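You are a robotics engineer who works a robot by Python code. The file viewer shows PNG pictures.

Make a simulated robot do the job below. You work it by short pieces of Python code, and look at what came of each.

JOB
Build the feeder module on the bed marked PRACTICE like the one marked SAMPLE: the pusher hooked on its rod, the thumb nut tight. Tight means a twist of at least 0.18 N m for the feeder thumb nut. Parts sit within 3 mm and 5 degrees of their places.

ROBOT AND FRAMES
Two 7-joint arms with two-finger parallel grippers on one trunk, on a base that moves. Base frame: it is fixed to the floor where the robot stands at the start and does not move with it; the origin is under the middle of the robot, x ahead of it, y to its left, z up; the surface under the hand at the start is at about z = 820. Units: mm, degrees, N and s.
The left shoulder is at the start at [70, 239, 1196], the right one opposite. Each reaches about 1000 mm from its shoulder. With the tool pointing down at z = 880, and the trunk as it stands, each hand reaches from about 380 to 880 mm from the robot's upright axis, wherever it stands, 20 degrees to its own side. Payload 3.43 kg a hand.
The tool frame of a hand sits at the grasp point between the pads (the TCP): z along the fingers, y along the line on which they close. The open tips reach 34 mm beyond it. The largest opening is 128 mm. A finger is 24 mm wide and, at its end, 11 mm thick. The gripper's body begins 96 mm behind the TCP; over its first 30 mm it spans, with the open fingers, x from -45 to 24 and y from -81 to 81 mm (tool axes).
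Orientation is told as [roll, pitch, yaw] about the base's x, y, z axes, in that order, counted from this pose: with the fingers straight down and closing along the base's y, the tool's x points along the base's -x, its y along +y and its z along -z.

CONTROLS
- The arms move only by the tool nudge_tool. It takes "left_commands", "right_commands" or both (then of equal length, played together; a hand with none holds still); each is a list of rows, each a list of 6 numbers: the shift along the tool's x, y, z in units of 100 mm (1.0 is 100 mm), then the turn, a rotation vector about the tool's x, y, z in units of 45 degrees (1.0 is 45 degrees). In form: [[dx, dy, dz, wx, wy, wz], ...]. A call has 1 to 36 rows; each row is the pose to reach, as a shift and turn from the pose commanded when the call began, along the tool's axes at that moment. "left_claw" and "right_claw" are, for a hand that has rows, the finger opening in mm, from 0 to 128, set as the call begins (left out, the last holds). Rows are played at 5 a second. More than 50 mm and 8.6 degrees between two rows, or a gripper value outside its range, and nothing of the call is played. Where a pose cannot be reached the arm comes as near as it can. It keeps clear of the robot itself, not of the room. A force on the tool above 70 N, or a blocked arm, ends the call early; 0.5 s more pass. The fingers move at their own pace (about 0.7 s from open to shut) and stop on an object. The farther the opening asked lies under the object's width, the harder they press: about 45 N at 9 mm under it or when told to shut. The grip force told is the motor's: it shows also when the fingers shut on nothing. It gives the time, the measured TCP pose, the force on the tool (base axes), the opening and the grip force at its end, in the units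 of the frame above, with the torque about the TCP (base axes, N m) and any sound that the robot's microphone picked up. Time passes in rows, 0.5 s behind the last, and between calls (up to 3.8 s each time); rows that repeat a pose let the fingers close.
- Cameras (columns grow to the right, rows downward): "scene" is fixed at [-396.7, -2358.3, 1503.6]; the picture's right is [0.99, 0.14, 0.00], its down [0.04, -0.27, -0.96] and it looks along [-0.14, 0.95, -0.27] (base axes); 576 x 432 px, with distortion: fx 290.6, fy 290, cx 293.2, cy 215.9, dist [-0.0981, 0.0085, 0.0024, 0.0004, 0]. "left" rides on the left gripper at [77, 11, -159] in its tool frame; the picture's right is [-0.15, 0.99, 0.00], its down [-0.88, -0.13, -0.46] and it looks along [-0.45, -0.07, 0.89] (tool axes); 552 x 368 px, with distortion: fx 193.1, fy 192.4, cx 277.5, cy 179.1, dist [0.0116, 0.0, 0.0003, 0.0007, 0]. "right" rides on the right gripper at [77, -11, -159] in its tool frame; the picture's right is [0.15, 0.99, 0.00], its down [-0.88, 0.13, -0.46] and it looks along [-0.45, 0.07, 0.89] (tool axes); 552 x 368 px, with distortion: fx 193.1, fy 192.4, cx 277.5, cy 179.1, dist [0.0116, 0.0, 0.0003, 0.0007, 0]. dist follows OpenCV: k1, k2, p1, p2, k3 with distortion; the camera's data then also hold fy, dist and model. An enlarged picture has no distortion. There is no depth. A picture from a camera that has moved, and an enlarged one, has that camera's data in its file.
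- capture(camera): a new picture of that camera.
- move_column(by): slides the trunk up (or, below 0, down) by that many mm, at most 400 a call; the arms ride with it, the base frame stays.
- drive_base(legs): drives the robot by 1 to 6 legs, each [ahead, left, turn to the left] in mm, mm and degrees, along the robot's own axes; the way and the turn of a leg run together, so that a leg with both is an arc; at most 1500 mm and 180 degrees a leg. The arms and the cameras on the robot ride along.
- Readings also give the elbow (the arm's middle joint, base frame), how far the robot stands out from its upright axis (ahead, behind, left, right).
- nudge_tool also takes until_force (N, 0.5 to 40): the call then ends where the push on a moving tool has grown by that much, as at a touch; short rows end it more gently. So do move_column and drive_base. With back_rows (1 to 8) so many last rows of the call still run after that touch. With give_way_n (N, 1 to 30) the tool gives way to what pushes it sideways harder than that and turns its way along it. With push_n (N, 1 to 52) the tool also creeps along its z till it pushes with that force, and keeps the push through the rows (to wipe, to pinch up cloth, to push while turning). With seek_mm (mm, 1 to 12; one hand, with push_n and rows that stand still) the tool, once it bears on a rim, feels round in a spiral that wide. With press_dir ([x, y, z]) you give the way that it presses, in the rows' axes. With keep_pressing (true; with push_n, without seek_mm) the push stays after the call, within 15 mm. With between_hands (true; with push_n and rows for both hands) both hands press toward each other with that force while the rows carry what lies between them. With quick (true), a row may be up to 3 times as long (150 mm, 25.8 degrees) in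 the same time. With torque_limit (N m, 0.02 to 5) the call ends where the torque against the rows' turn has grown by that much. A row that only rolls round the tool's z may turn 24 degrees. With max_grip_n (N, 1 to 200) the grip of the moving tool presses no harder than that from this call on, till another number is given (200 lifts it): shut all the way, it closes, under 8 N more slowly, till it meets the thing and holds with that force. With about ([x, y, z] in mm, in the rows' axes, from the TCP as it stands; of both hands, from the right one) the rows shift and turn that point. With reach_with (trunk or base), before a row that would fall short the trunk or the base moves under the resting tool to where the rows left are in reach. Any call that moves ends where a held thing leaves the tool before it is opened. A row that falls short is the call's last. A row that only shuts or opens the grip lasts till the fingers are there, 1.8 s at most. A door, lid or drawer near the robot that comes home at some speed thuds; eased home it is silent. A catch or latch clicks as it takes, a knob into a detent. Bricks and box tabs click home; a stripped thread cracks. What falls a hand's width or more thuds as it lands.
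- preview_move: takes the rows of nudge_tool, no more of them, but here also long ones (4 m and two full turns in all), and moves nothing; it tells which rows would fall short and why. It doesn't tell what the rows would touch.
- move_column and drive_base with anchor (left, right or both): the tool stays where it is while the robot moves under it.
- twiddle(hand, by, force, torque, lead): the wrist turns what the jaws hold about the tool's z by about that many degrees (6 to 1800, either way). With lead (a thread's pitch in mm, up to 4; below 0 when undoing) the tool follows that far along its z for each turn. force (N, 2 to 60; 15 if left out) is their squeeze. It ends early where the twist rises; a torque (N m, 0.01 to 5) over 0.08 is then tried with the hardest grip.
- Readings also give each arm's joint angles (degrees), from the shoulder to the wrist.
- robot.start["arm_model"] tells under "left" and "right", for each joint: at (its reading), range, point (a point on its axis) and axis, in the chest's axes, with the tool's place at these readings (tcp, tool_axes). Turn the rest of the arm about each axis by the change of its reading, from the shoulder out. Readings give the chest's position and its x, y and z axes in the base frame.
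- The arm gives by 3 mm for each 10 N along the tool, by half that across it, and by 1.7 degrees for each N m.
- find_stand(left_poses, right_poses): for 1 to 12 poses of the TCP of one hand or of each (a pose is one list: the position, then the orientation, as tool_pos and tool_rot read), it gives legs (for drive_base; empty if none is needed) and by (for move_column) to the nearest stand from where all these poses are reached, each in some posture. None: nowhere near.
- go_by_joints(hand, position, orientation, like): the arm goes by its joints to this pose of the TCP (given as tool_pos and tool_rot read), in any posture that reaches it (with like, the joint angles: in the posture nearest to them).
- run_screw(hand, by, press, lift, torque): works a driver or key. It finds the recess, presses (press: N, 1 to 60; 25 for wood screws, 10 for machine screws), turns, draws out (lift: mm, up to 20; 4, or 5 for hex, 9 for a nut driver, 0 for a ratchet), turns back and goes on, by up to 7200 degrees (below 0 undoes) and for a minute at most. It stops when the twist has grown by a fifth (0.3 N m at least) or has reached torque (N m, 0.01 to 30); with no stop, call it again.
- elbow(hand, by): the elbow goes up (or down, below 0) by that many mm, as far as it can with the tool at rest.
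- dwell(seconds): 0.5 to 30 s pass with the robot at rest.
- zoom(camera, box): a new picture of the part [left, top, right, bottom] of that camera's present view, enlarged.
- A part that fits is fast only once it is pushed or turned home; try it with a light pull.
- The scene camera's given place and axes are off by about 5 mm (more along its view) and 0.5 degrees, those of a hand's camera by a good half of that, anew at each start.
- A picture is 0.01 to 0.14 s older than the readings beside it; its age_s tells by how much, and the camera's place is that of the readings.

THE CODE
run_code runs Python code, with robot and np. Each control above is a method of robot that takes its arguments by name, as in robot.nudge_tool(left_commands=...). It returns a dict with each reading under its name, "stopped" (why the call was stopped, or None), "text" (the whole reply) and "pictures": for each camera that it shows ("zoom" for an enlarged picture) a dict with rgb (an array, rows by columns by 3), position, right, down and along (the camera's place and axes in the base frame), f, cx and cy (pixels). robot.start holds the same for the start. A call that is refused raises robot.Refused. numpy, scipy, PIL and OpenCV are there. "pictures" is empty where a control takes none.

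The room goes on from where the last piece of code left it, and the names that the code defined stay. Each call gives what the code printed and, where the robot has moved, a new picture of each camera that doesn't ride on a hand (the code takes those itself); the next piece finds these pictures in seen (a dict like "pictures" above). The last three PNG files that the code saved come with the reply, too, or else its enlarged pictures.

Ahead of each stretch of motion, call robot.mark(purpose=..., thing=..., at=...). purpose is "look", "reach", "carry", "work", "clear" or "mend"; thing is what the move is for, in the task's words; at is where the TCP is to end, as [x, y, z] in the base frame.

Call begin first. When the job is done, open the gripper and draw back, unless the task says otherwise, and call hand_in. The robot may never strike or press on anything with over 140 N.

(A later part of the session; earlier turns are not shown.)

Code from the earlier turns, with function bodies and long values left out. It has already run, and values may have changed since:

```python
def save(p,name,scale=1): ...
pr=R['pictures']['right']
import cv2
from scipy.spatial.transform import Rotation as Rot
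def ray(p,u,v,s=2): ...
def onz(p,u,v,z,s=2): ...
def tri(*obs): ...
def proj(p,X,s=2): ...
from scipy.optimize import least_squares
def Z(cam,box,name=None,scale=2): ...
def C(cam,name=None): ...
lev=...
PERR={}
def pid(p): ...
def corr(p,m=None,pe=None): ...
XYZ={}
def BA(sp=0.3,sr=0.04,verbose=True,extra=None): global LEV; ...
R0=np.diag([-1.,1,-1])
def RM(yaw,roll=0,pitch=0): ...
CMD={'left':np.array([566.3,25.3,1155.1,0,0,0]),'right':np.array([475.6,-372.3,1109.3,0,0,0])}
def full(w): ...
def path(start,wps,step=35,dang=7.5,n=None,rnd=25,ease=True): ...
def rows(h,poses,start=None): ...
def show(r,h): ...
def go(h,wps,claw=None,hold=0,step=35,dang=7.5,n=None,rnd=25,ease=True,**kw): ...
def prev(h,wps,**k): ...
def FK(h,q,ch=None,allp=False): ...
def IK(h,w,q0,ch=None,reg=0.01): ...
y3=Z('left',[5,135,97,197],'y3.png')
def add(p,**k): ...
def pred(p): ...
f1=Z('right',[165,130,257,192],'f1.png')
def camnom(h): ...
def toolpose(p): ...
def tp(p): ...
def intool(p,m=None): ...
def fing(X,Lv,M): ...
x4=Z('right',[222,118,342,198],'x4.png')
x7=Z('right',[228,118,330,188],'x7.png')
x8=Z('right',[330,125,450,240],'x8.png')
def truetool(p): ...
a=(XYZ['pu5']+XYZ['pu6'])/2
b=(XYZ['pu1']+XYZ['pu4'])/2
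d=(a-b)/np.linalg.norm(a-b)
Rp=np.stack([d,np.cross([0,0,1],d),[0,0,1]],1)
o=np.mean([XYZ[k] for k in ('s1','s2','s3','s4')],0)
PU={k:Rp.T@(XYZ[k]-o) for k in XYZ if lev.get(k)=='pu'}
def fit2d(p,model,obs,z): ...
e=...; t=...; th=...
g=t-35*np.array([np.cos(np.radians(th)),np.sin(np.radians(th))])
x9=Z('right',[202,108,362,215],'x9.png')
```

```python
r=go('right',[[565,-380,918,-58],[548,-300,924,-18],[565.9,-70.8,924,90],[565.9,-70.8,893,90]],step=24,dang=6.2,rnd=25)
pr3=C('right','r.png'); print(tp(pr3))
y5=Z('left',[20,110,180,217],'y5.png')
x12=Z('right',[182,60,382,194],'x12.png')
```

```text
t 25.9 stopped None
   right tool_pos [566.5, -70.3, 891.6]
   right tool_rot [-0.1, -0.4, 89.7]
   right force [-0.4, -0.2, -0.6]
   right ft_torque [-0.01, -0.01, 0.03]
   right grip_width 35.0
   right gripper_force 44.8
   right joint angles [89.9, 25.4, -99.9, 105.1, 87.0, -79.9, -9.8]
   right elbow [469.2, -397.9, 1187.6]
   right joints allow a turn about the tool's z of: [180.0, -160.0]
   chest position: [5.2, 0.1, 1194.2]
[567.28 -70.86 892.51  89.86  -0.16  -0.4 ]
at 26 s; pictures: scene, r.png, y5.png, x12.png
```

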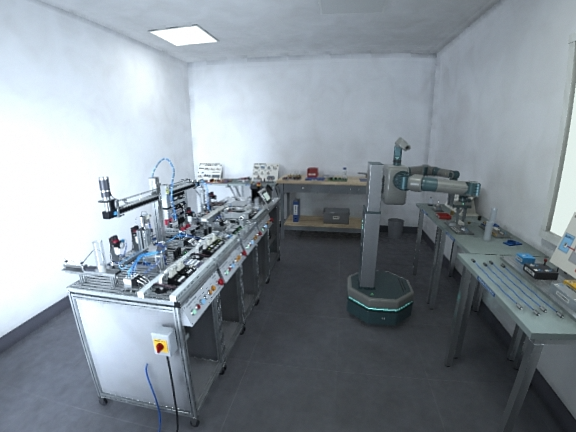

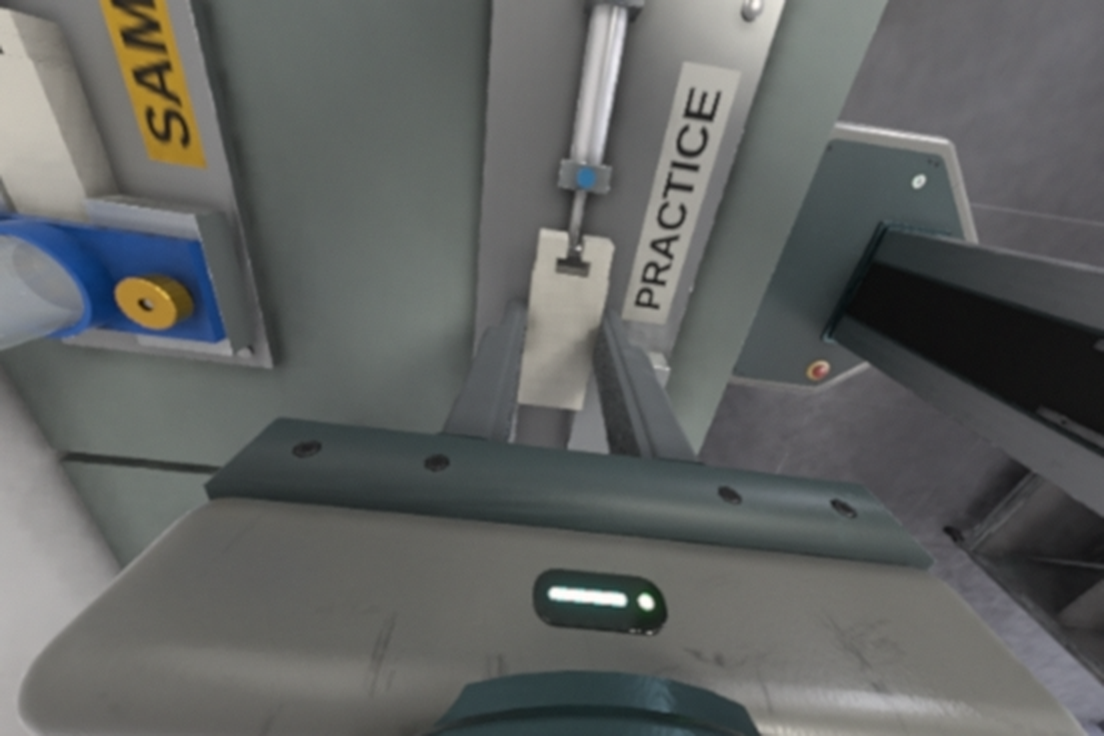

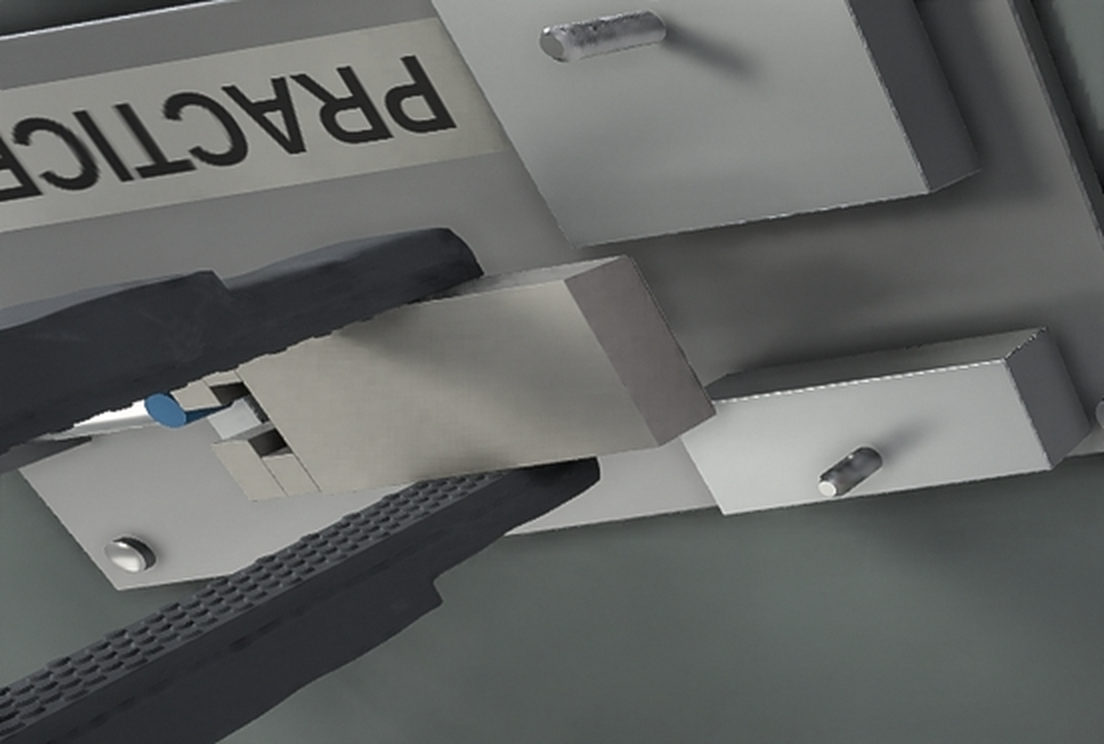

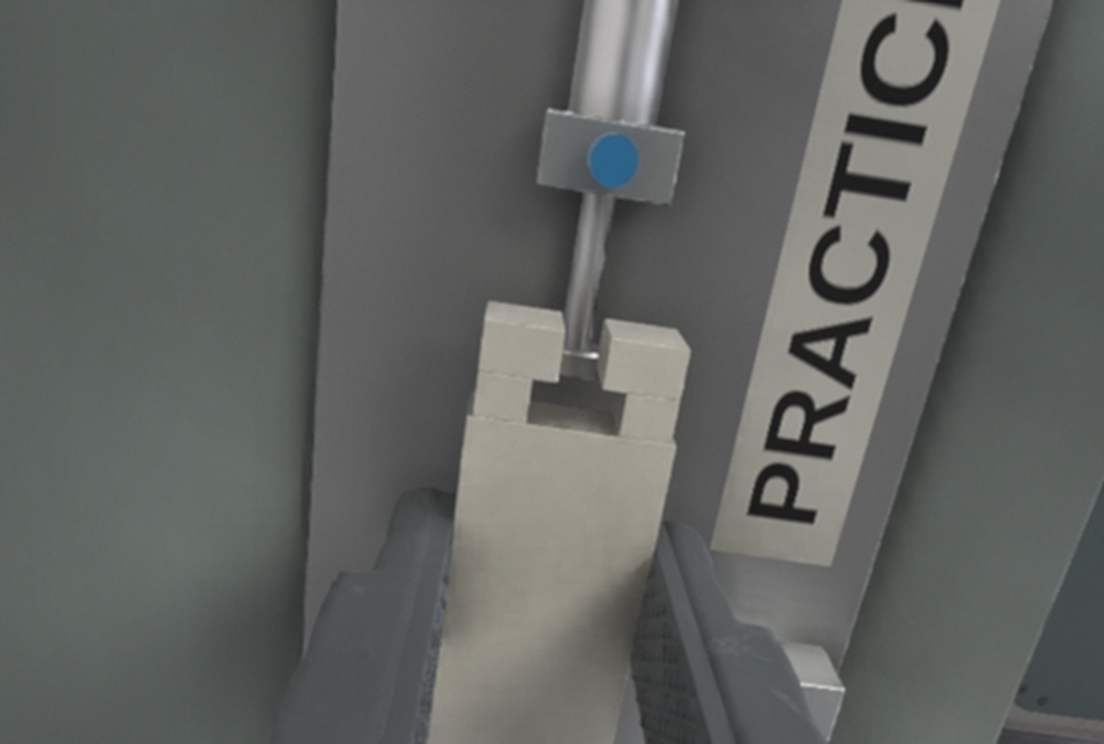

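```python
x13=Z('right',[240,77,336,141],'x13.png')
x14=Z('right',[248,168,344,232],'x14.png')
x15=Z('right',[285,0,400,77],'x15.png')
pred(x12);pred(x14);pred(x15);pred(y5)
```

```text
{'A1': (847, 694), 'A4': (618, 664), 'B1': (447, 640), 'B4': (321, 623), 'Lb2': (831, 570), 'Lb3': (712, 554), 'head': (579, 364)}
{'A1': (1002, 200), 'A3': (406, 714), 'A4': (526, 137), 'B1': (171, 89), 'B2': (96, 679), 'stud': (846, 626)}
{'Lb1': (822, 361), 'Lb4': (549, 307)}
{'A3': (927, 193), 'A4': (569, 249), 'B1': (660, 409), 'B2': (1001, 360), 'B3': (1049, 470), 'B4': (720, 515), 'P4': (112, 592), 'Lb2': (436, 17), 'Lb3': (511, 149), 'stud': (548, 45), 'pin': (824, 489), 'head': (409, 350)}
at 26 s; pictures: x13.png, x14.png, x15.png
```

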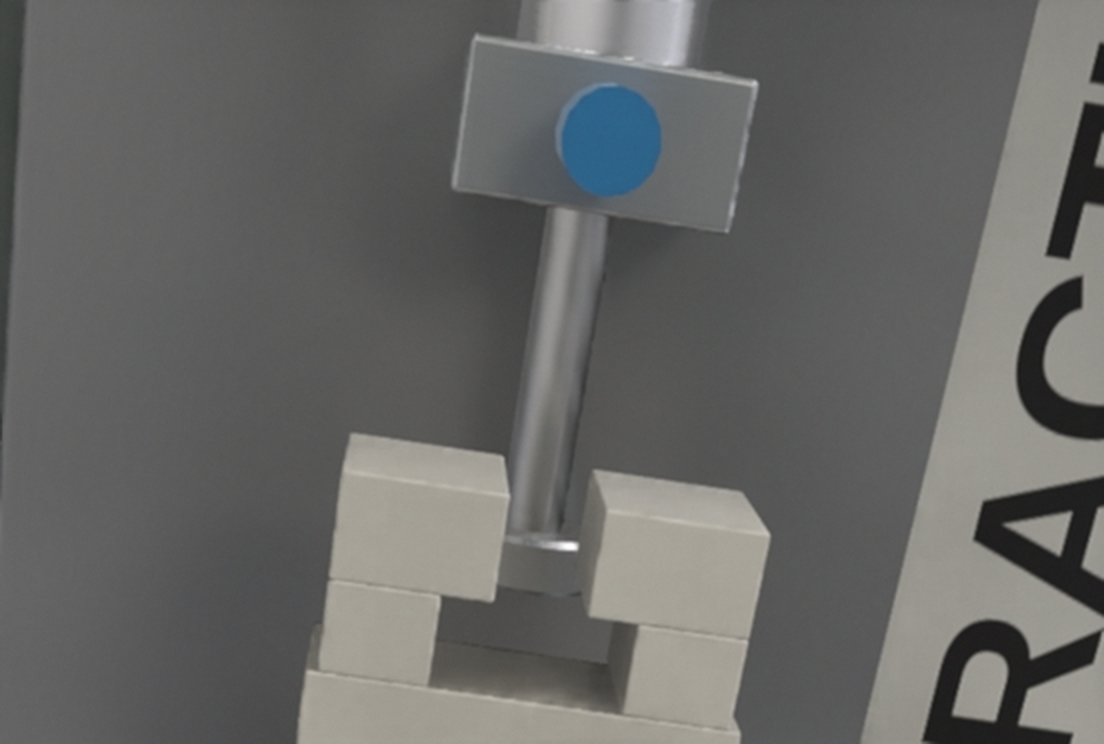

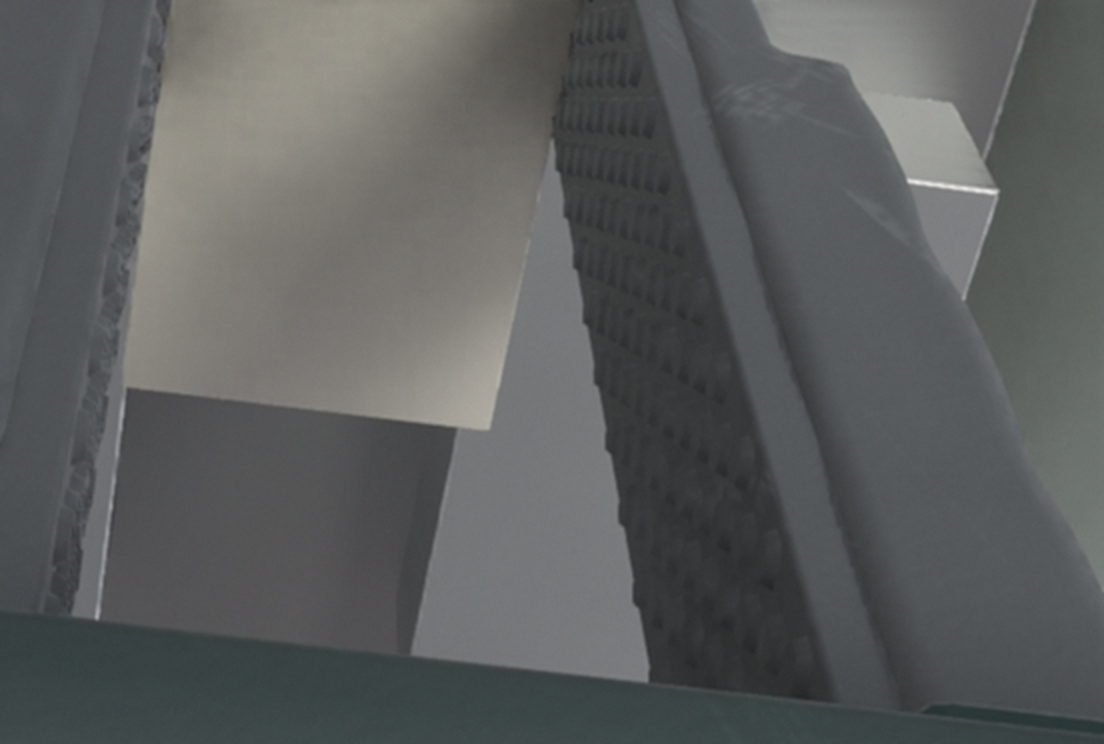

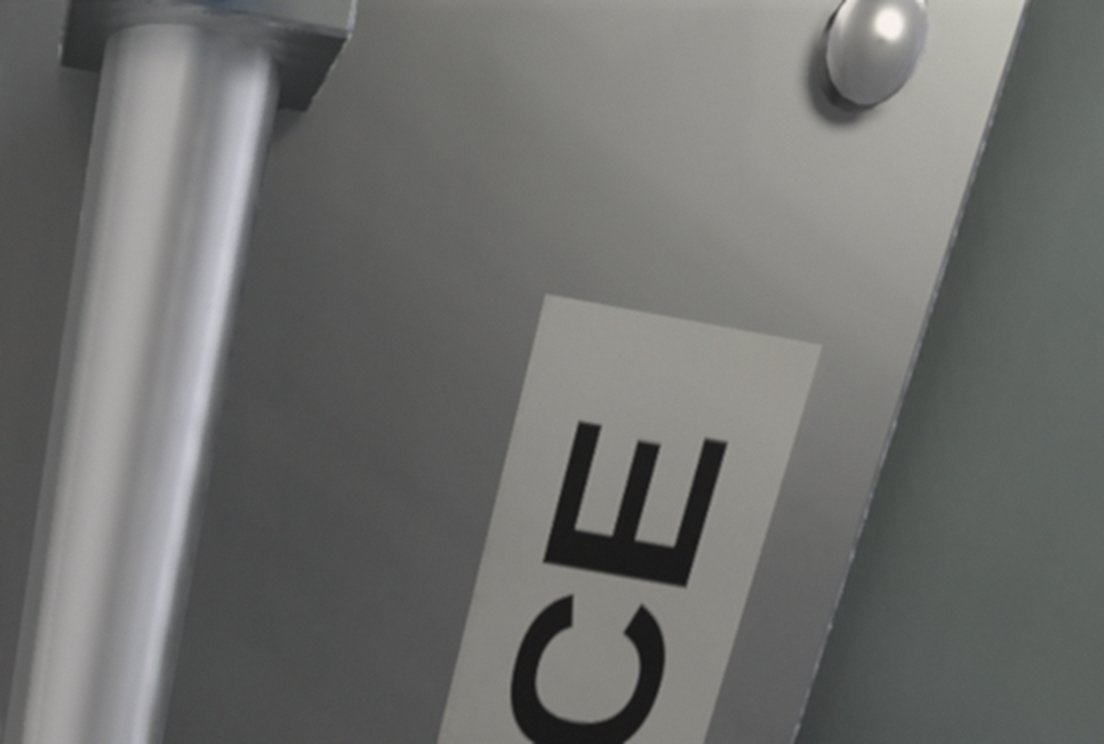

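```python
add(x12,Lb2=(830,566),Lb3=(711,550))
add(x14,A1=(999,190),q1=(490,431),q4=(126,387))
add(x15,Lb1=(823,345),Lb4=(547,293))
add(x13,c1=(759,80,2),c2=(730,233,2),c3=(452,190,2),c4=(474,34,2),port=(612,141),q2=(770,535),q3=(340,471),q5=(305,670),q6=(740,732),qs1=(440,595),qs2=(430,686),qs3=(621,713),qs4=(637,625),qn1=(509,496),qn2=(495,602),qn3=(589,616),qn4=(605,511))
add(y3,c1=(447,294,2),c2=(533,281,2),c3=(654,452,2),c4=(571,463,2),port=(467,406))
add(y5,A3=(929,193),A4=(572,247),B2=(1003,359),B3=(1052,470),B4=(724,515),P4=(118,590,2),stud=(552,44),pin=(827,488),q1=(566,280),q4=(659,447),q3=(249,501),q5=(320,493),qn1=(213,444))
for k in 'q1 q2 q3 q4 q5 q6 qs1 qs2 qs3 qs4 qn1 qn2 qn3 qn4'.split(): lev[k]='q'
for k in 'c1 c2 c3 c4'.split(): lev[k]='c'
BA(sp=0.7,sr=0.1,extra=fing,verbose=False)
X=XYZ
print('true tool',truetool(x13),'cmd',CMD['right'])
print('pusher width',np.linalg.norm(X['q5']-X['q6']),np.linalg.norm(X['q1']-X['q4']))
slot=np.mean([X[k] for k in ('qs1','qs2','qs3','qs4')],0); neck=np.mean([X[k] for k in ('qn1','qn2','qn3','qn4')],0); nose=(X['q1']+X['q4'])/2
print('slot',slot,'neck',neck,'nose',nose,'T body',(X['q5']+X['q6'])/2)
cc=np.mean([X[k] for k in ('c1','c2','c3','c4')],0); print('cyl',cc,X['port'],'chan',(X['A4']+X['B1'])/2,(X['A3']+X['B2'])/2,'w',X['B1']-X['A4'],'head',X['head'])
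cx=corr(x13)
print('head top edges',onz(cx,545,540,845),onz(cx,538,590,845),'rod',onz(cx,514,480,838.3),onz(cx,570,488,838.3))
cx=corr(x14); print('chan edges',onz(cx,458,428,850),onz(cx,411,654,850),onz(cx,100,618,850))
print('stud',X['stud'],'pin',X['pin'])
```

```text
resid stud ('right', np.float64(399.2), np.float64(-382.9), np.float64(1268.5)) [0.12 3.44]
  resid q5 ('left', np.float64(501.4), np.float64(212.7), np.float64(1128.8)) [2.93 1.93]
  resid qn1 ('left', np.float64(501.4), np.float64(212.7), np.float64(1128.8)) [-3.67  0.83]
cost 188.3 dof 270
left [ 2.04 -0.57  5.49  0.16 -0.21  0.27] +- [0.27 0.29 0.33 0.08 0.07 0.06]
right [-2.42  0.33 -3.84 -0.11 -0.16  0.08] +- [0.35 0.39 0.35 0.1  0.08 0.06]
scene [ 0.33 -1.91 10.54  0.18 -0.41 -0.05] +- [3.14 2.85 3.07 0.11 0.12 0.12]
{'bed': (np.float64(828.97), np.float64(0.55)), 'blk': (np.float64(849.85), np.float64(0.53)), 'c': (np.float64(849.56), np.float64(0.55)), 'h': (np.float64(829.52), np.float64(0.59)), 'pu': (np.float64(839.23), np.float64(0.59)), 'q': (np.float64(876.04), np.float64(0.51))}
true tool [566.88 -70.25 892.29  89.8   -0.15  -0.49] cmd [565.9 -70.8 893.   90.    0.    0. ]
pusher width 35.674601299193874 35.53921221682904
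slot [ 566.81 -105.83  876.04] neck [ 566.72 -113.68  876.04] nose [566.89 -26.98 876.04] T body [ 566.83 -102.07  876.04]
cyl [ 565.86 -143.07  849.56] [ 565.86 -143.11  859.72] chan [566.21 -46.91 849.85] [566.65  32.29 849.85] w [37.1  -0.18  0.  ] head [ 565.62 -106.23  838.64]
head top edges [ 565.03 -108.84  845.  ] [ 564.93 -104.24  845.  ] rod [ 568.34 -112.58  838.3 ] [ 563.  -112.6  838.3]
chan edges [548.12  -8.89 850.  ] [548.3   23.87 850.  ] [585.17  23.77 850.  ]
stud [508.54  -7.27 873.58] pin [603.23  -7.57 864.9 ]
at 26 s; pictures: none, as the robot has not moved
```

```python
def ortho(p,c,half,res=0.1):
    n=int(round(half/res)); g=np.arange(-n,n+1)*res
    xx,yy=np.meshgrid(g,g); P=np.stack([c[0]+xx.ravel(),c[1]+yy.ravel(),np.full(xx.size,c[2])],1)
    uv=proj(p,P,s=1).reshape(2*n+1,2*n+1,2).astype(np.float32)
    return cv2.remap(p['rgb'].astype(np.float32),uv[...,0],uv[...,1],cv2.INTER_CUBIC,borderMode=cv2.BORDER_REPLICATE)
def track(po,pn,c,half=5,srch=4):
    # po: corrected old picture, pn: new one; gives the pixel in pn of the world point c
    T=ortho(po,c,half); I=ortho(pn,c,half+srch)
    m=cv2.matchTemplate(I,T,cv2.TM_CCOEFF_NORMED); _,mx,_,(j,i)=cv2.minMaxLoc(m)
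    sub=lambda a,b,c_:0.5*(a-c_)/(a-2*b+c_)
    dj=sub(*m[i,j-1:j+2]) if 0<j<m.shape[1]-1 else 0; di=sub(*m[i-1:i+2,j]) if 0<i<m.shape[0]-1 else 0
    d=np.array([(j+dj)*0.1-srch,(i+di)*0.1-srch,0]); return proj(pn,np.array(c)+d)[0],mx
def locate(obs,sp=1.0,sr=0.12):
    p0=obs[0][0]
    def f(pe): return np.concatenate([(proj(corr(p,pe=pe),X_)[0]-np.array(uv))/1.2 for p,X_,uv in obs]+[pe/np.array([sp]*3+[sr]*3)])
    s=least_squares(f,np.zeros(6)); PERR[pid(p0)]=s.x; print('locate',s.x,'max resid',np.abs(s.fun[:-6]).max().round(1)); return truetool(p0)
def w2t(T,X_): return RM(*T[3:]).T@(X_-T[:3])
def t2w(T,x): return RM(*T[3:])@x+T[:3]
T0=truetool(x13); HELD={k:w2t(T0,v) for k,v in dict(slot=slot,neck=neck,nose=nose).items()}; print(HELD)
r=go('right',[[565.1,-71.4,887,89.75,0.1,0.6]],n=2)
a=Z('right',[240,75,336,139],'a.png'); b=Z('right',[182,60,382,194]); c=Z('right',[248,168,344,232])
obs=[]
for po,pn,Xw in ((x13,a,XYZ['port']),(x13,a,XYZ['c2']),(x13,a,XYZ['c3']),(x12,b,np.array([514,-80,828.97])),(x12,b,np.array([514,-150,828.97])),(x14,c,XYZ['A1'])):
    uv,mx=track(corr(po),corr(pn),Xw); print(uv,round(mx,2)); obs.append((pn,Xw,uv))
T=locate(obs); print(T); print({k:t2w(T,v) for k,v in HELD.items()})
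```

```text
{'slot': array([35.72, -0.01, 15.94]), 'neck': array([43.57,  0.05, 15.87]), 'nose': array([-43.13,   0.19,  16.62])}
t 26.7 stopped None
   right tool_pos [565.8, -70.6, 884.8]
   right tool_rot [0.3, 0.6, 89.7]
   right force [-0.4, 0.2, -1.1]
   right ft_torque [0.02, 0.0, 0.01]
   right grip_width 35.0
   right gripper_force 44.5
   right joint angles [89.5, 24.8, -100.4, 104.5, 86.8, -80.4, -9.8]
   right elbow [469.9, -391.4, 1184.8]
   right joints allow a turn about the tool's z of: [180.0, -160.0]
   chest position: [5.3, 0.1, 1194.2]
[599.24 181.39] 0.99
[718.37 277.64] 0.96
[434.78 231.88] 0.99
[784.47 519.01] 1.0
[877.15 165.23] 1.0
[1000.27  231.91] 0.99
locate [-0.34  0.66  0.01 -0.06 -0.06  0.06] max resid 0.5
[565.83 -70.96 885.5   89.83   0.28   0.48]
{'slot': array([ 565.66, -106.81,  869.86]), 'neck': array([ 565.58, -114.66,  869.99]), 'nose': array([565.68, -27.97, 868.52])}
at 27 s; pictures: scene, a.png
```

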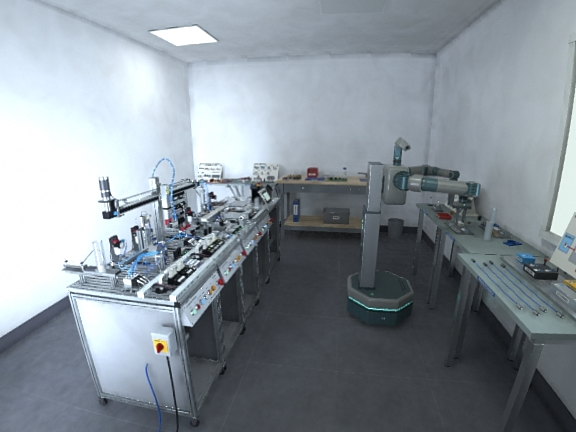

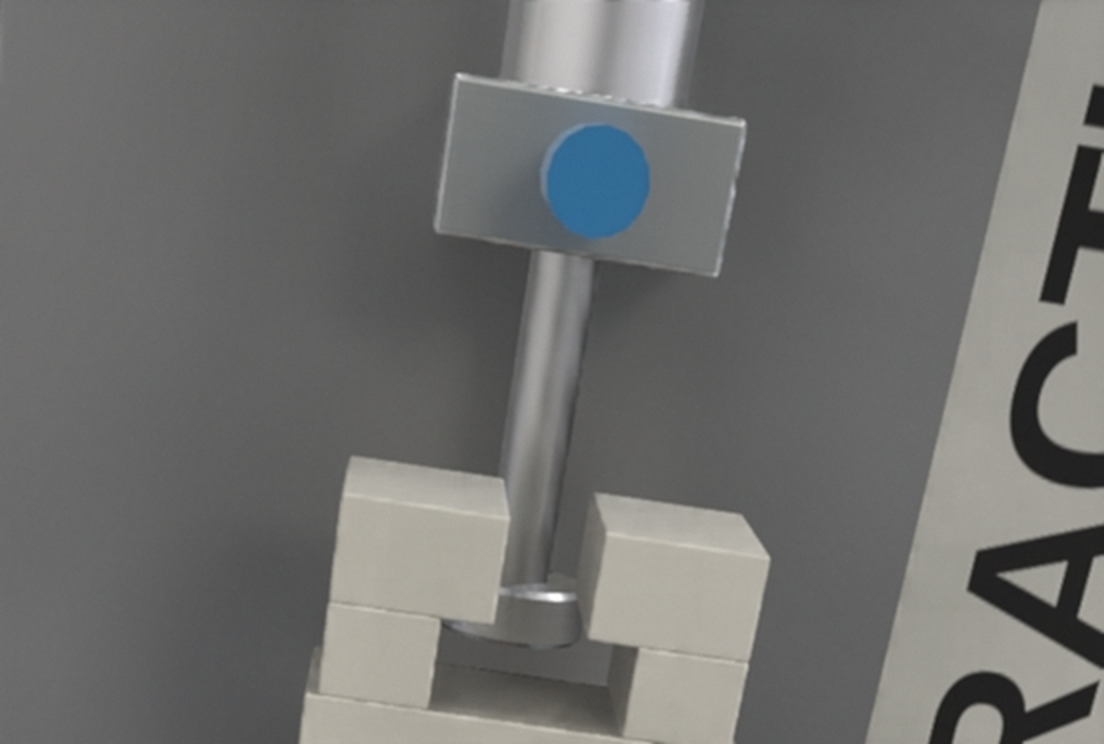

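```python
def gop(h,ps,claw=None,**kw):
    ps=[full(p) for p in ps]; a={h+'_commands':rows(h,ps)}
    if claw is not None: a[h+'_claw']=claw
    r=robot.nudge_tool(**a,**kw); CMD[h]=ps[-1].copy()
    if r['stopped']: print('!! stopped; CMD must be resynced')
    show(r,h); return r
r=gop('right',[[565.55,-71.4,z_,89.65,0,0] for z_ in (886.5,884,880,876,872,868.5,865.5,863.8)],until_force=6)
a=Z('right',[240,75,336,160],'a.png'); print(tp(a))
y6=Z('left',[20,110,180,217],'y6.png')
```

```text
t 28.8 stopped None
   right tool_pos [565.3, -71.1, 862.6]
   right tool_rot [-0.1, 0.1, 89.9]
   right force [0.9, 0.5, -0.8]
   right ft_torque [-0.01, 0.02, 0.0]
   right grip_width 35.0
   right gripper_force 45.4
   right joint angles [87.5, 24.9, -101.1, 104.2, 84.4, -78.8, -9.8]
   right elbow [467.5, -393.0, 1170.7]
   right joints allow a turn about the tool's z of: [180.0, -160.0]
   chest position: [5.1, 0.1, 1194.3]
[566.15 -71.83 864.99  89.81  -0.12   0.06]
at 29 s; pictures: scene, a.png, y6.png
```

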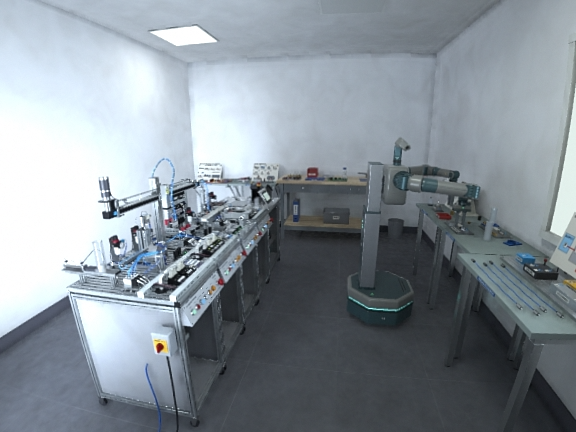

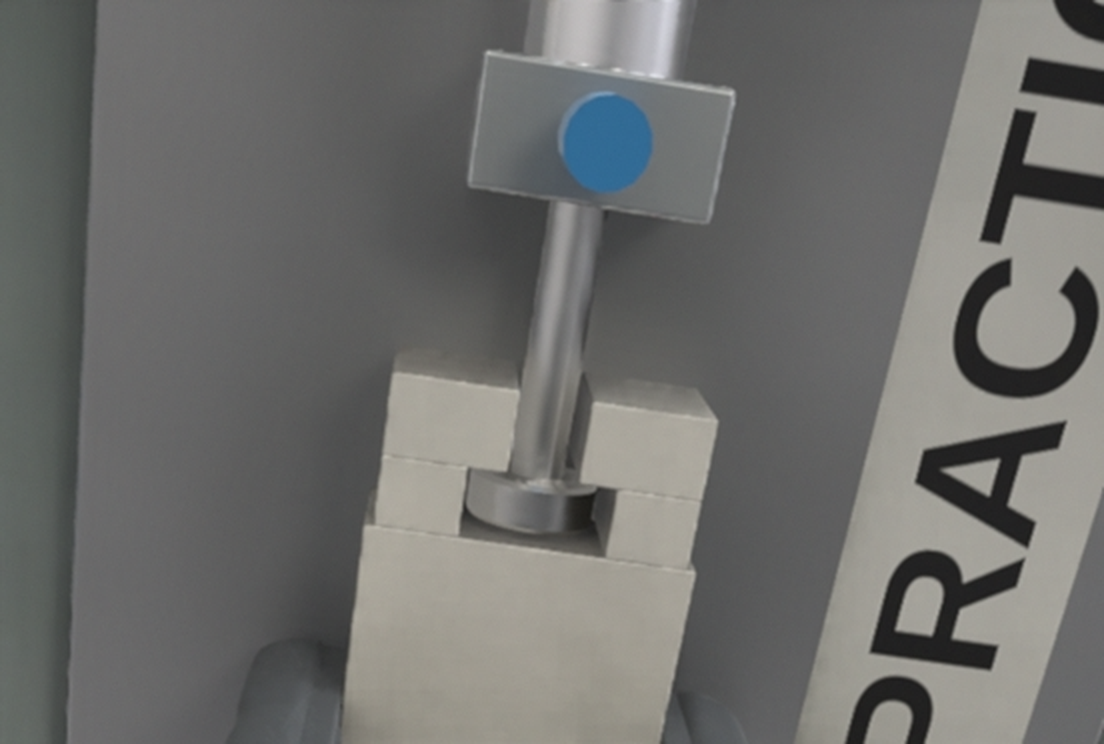

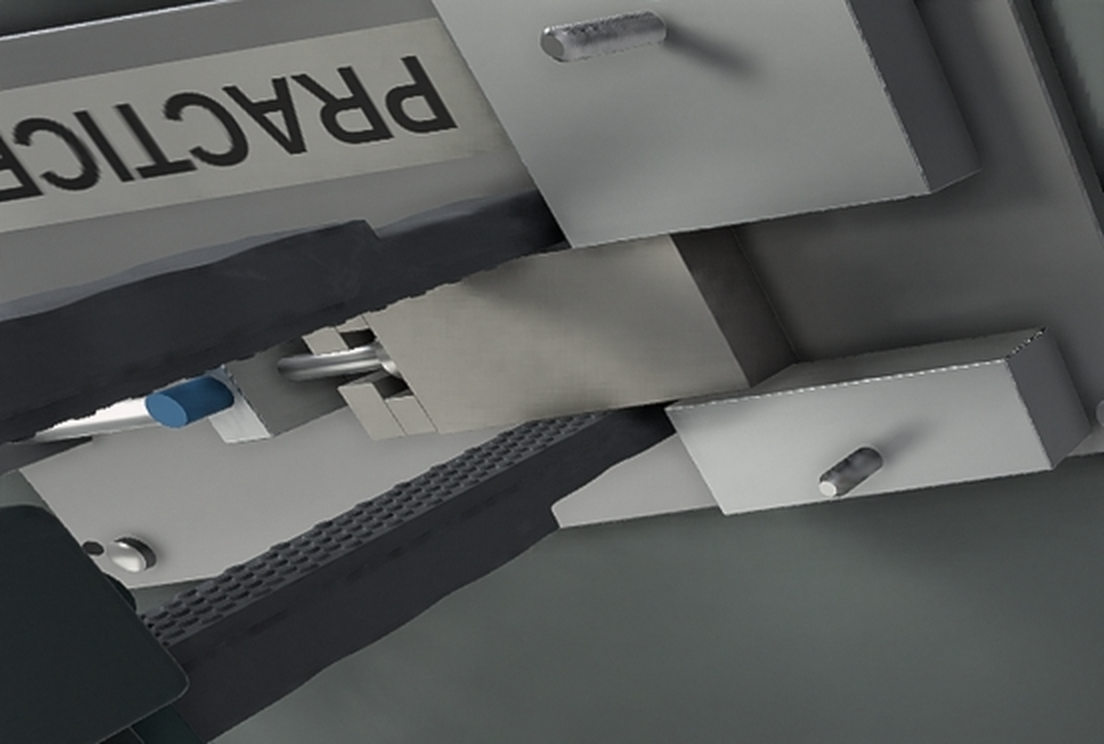

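```python
r=gop('right',[[565.55,-71.4,862.6,89.65,0,0]])
hd=XYZ['hs']-XYZ['hp']; print(np.linalg.norm(hd)); hd/=np.linalg.norm(hd); hy=np.degrees(np.arctan2(hd[1],hd[0])); hg=XYZ['hp']+36.8*hd; print(hg,hy)
W=[[565.55,-71.4,935,89.65],[700,-255,1003,50],[hg[0],hg[1],985,hy],[hg[0],hg[1],859,hy]]
pv=prev('right',W+[[hg[0],hg[1],1005,hy],[566.4,-7.4,1005,179.8],[566.4,-7.4,885,179.8]])
if 'every row' in pv['text']:
    robot.mark(purpose='clear',thing='pusher',at=[565.6,-71.4,915])
    c0=CMD['right'].copy()
    r=gop('right',[c0,c0]+list(path(c0,[[565.55,-71.4,915,89.65]],step=22)),claw=76)
    y7=Z('left',[20,110,180,217],'y7.png')
    x16=Z('right',[182,60,382,230],'x16.png')
    robot.mark(purpose='reach',thing='blue tube holder of the feeder module',at=[hg[0],hg[1],857])
    r=go('right',[[600,-115,985,80]]+W[1:],step=34,rnd=35)
    x17=Z('right',[182,100,382,234],'x17.png'); print(tp(x17)); pred(x17)
```

```text
t 29.1 stopped None
   right tool_pos [565.2, -71.1, 862.5]
   right tool_rot [-0.2, 0.1, 89.7]
   right force [0.9, 0.1, 1.3]
   right ft_torque [0.06, 0.05, -0.05]
   right grip_width 35.0
   right gripper_force 44.9
   right joint angles [87.4, 24.9, -101.1, 104.2, 84.3, -78.7, -9.8]
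   right elbow [467.5, -393.0, 1170.7]
   right joints allow a turn about the tool's z of: [180.0, -160.0]
   chest position: [5.1, 0.2, 1194.3]
94.669942332532
[ 799.62 -400.93  829.52] 20.371990664472
13 every row is in reach
t 31.2 stopped None
   right tool_pos [566.6, -72.5, 914.1]
   right tool_rot [0.0, -0.3, 89.7]
   right force [1.3, 0.5, -0.4]
   right ft_torque [0.0, 0.03, 0.0]
   right grip_width 76.3
   right gripper_force 0.1
   right joint angles [91.1, 25.7, -98.0, 105.5, 88.8, -82.2, -9.8]
   right elbow [470.3, -396.3, 1197.8]
   right joints allow a turn about the tool's z of: [180.0, -160.0]
   chest position: [5.0, 0.1, 1194.2]
t 36.0 stopped None
   right tool_pos [798.2, -402.0, 860.2]
   right tool_rot [0.1, -0.1, 20.2]
   right force [0.3, -0.3, 1.1]
   right ft_torque [0.0, -0.02, 0.01]
   right grip_width 76.3
   right gripper_force 0.1
   right joint angles [84.6, 28.4, -97.8, 36.5, 95.6, -79.7, -12.5]
   right elbow [461.8, -418.0, 1153.0]
   right joints allow a turn about the tool's z of: [180.0, -150.0]
   chest position: [5.3, 0.0, 1196.2]
[ 799.69 -401.04  859.98   20.41    0.12   -0.12]
{'h1': (426, 86), 'h2': (741, 133), 'hp': (575, 160), 'hs': (504, 592), 'h4': (373, 621), 'h3': (619, 649)}
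at 36 s; pictures: scene, y7.png, x16.png, x17.png
```

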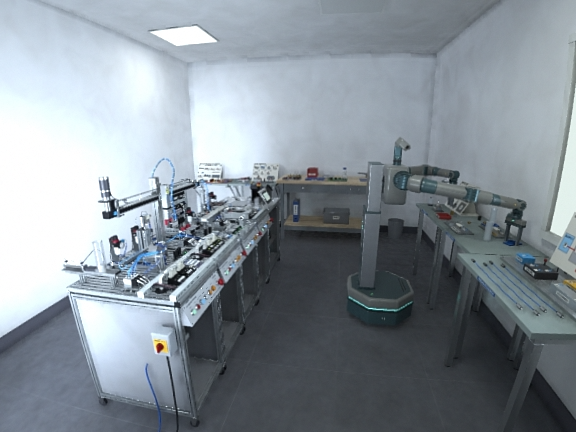

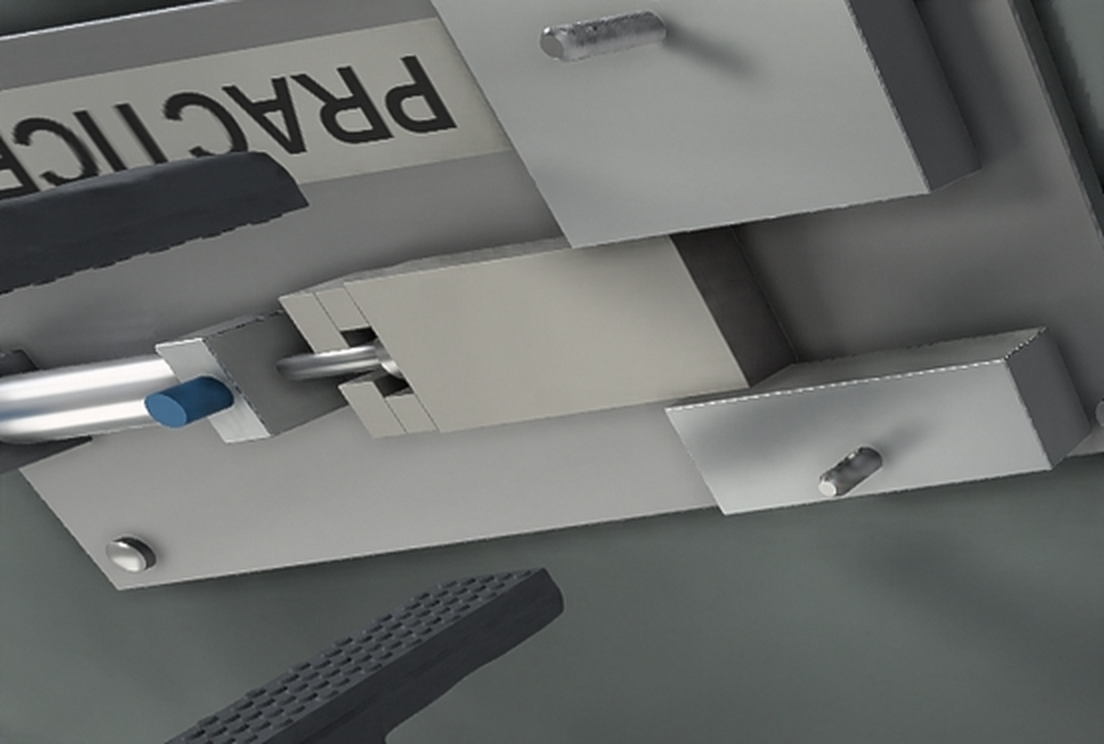

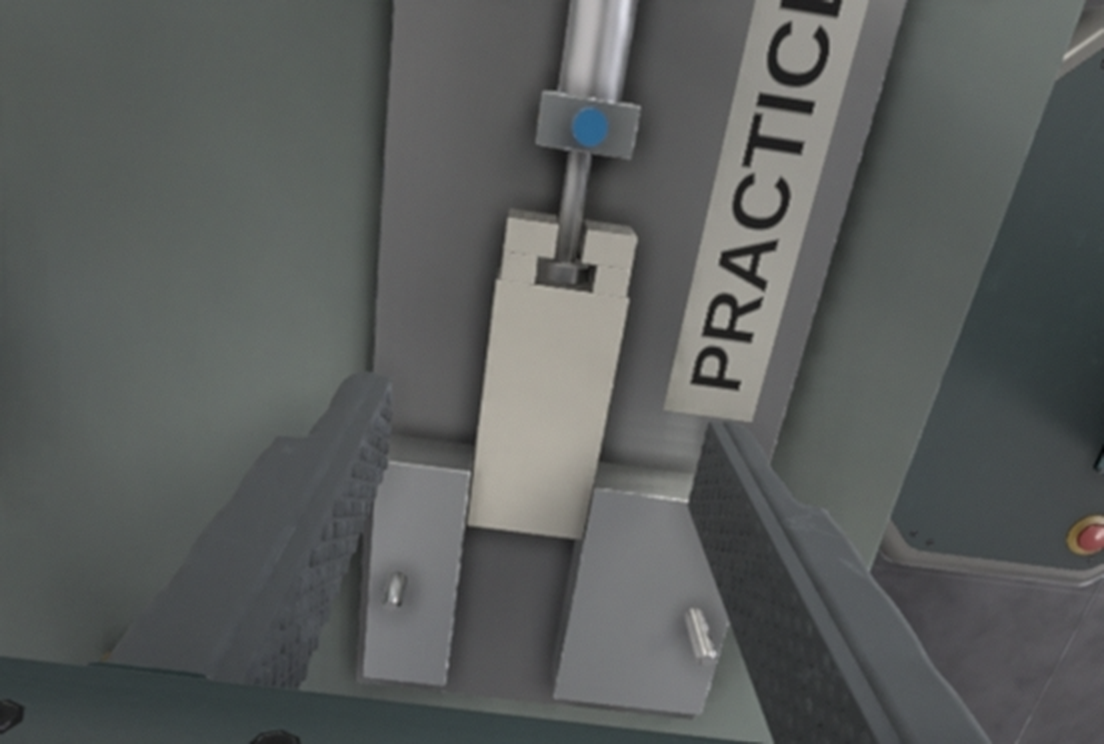

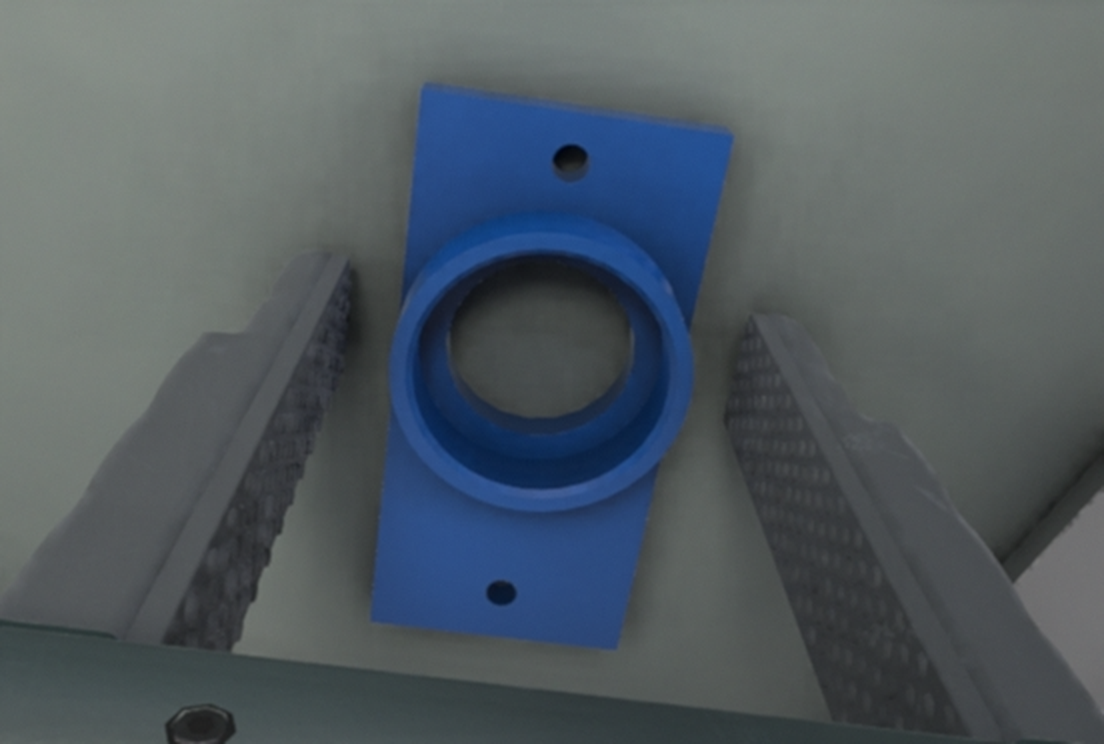

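```python
add(x17,h1=(421,88),h2=(735,134),hp=(570.5,162.5),hs=(501,593),h4=(371,621),h3=(616,649))
add(x16,A4=(595,488),B1=(471,471),B2=(446,685),A3=(555,697),A2=(703,714),B3=(364,677),Lb2=(752,421),Lb3=(665,409),port=(591,127))
r=gop('right',[[hg[0],hg[1]-0.5,855.8,hy,0,0]])
if abs(r['right_force'][2])<4:
    r=go('right',[CMD['right']],claw=0,n=1,hold=1)
x18=Z('right',[182,100,382,234],'x18.png'); print(tp(x18))
```

```text
t 36.5 stopped None
   right tool_pos [799.1, -401.8, 854.9]
   right tool_rot [0.2, 0.0, 20.3]
   right force [0.3, 0.4, 1.1]
   right ft_torque [-0.01, 0.0, 0.02]
   right grip_width 76.3
   right gripper_force 0.2
   right joint angles [84.2, 28.2, -97.7, 35.8, 95.6, -79.5, -13.0]
   right elbow [460.5, -412.7, 1153.2]
   right joints allow a turn about the tool's z of: [180.0, -150.0]
   chest position: [5.5, 0.0, 1196.2]
t 37.4 stopped None
   right tool_pos [800.2, -402.5, 855.1]
   right tool_rot [0.2, 0.0, 20.3]
   right force [-0.2, 0.1, 0.5]
   right ft_torque [-0.05, -0.07, 0.02]
   right grip_width 55.6
   right gripper_force 44.6
   right joint angles [84.1, 27.8, -97.5, 34.9, 95.6, -79.6, -13.5]
   right elbow [461.5, -409.9, 1148.4]
   right joints allow a turn about the tool's z of: [180.0, -150.0]
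   chest position: [5.2, 0.1, 1196.2]
[ 799.31 -401.47  855.73   20.53    0.27   -0.06]
at 37 s; pictures: scene, x18.png
```

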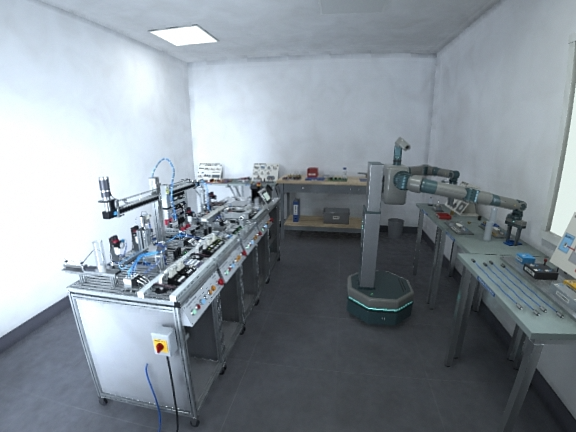

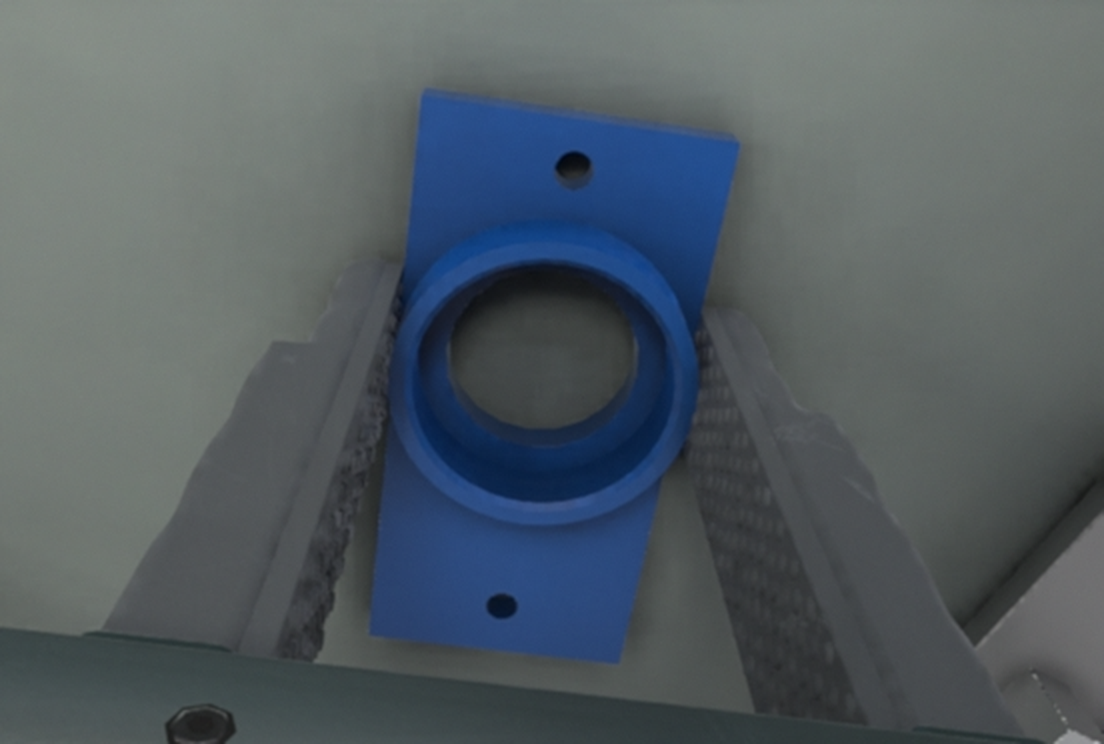

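```python
robot.mark(purpose='carry',thing='blue tube holder of the feeder module',at=[566.4,-7.4,884.5])
W=[[hg[0],hg[1],926,hy],[785,-300,928,52],[680,-150,928,125],[566.4,-7.4,928,179.8],[566.4,-7.4,913.5,179.8]]
ps=path(CMD['right'],W,step=25,dang=6.5,rnd=25); print(len(ps),np.abs(np.diff(ps[:,3])).max())
r=go('right',W,step=25,dang=6.5,rnd=25)
pr4=C('right','r.png'); print(tp(pr4))
x19=Z('right',[182,100,382,234],'x19.png')
y8=Z('left',[40,90,200,197],'y8.png')
pred(x19);pred(y8)
```

```text
29 6.4401523087261765
t 44.3 stopped None
   right tool_pos [565.9, -8.4, 912.6]
   right tool_rot [0.0, -0.2, 179.8]
   right force [0.1, 0.4, -1.8]
   right ft_torque [0.02, -0.05, -0.01]
   right grip_width 55.6
   right gripper_force 44.6
   right joint angles [90.9, 17.3, -97.6, 100.3, 89.5, -82.5, -96.8]
   right elbow [491.3, -334.9, 1196.3]
   right joints allow a turn about the tool's z of: [270.0, -70.0]
   chest position: [5.3, 0.7, 1192.4]
[567.89  -7.9  914.71 179.77  -0.05  -0.17]
{'A1': (652, 573), 'A2': (340, 534), 'A3': (356, 349), 'A4': (694, 394), 'B1': (731, 241), 'B2': (367, 188), 'B3': (377, 56), 'B4': (762, 115), 'P2': (279, 502), 'Lb2': (719, 527), 'Lb3': (743, 437), 'stud': (503, 569), 'pin': (567, 145), 'head': (948, 338), 'P3': (302, 0), 'q1': (620, 428), 'q4': (653, 267), 'c2': (1074, 418), 'q2': (1036, 478), 'q3': (1097, 332), 'q5': (1023, 318), 'q6': (964, 473), 'qs1': (1041, 367), 'qs2': (1006, 364), 'qs3': (980, 432), 'qs4': (1013, 436), 'qn1': (1072, 391), 'qn2': (1034, 387), 'qn3': (1021, 420), 'qn4': (1059, 424)}
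{'A1': (288, 135), 'A2': (677, 69), 'A3': (790, 333), 'A4': (433, 388), 'B1': (525, 549), 'B2': (865, 500), 'B3': (913, 609), 'B4': (585, 655), 'P2': (821, 14), 'Lb2': (300, 157), 'Lb3': (375, 288), 'stud': (412, 185), 'pin': (688, 628), 'head': (273, 489), 'P3': (1040, 582), 'q1': (425, 421), 'q4': (521, 586), 'c1': (15, 486), 'c2': (64, 478), 'c3': (135, 577), 'c4': (87, 583), 'port': (26, 550), 'q3': (112, 643), 'q5': (184, 637), 'q6': (69, 477), 'qs1': (120, 599), 'qs2': (152, 593), 'qs3': (101, 523), 'qs4': (68, 528), 'qn1': (70, 587), 'qn2': (105, 580), 'qn3': (81, 546), 'qn4': (44, 553)}
at 44 s; pictures: scene, r.png, x19.png, y8.png
```

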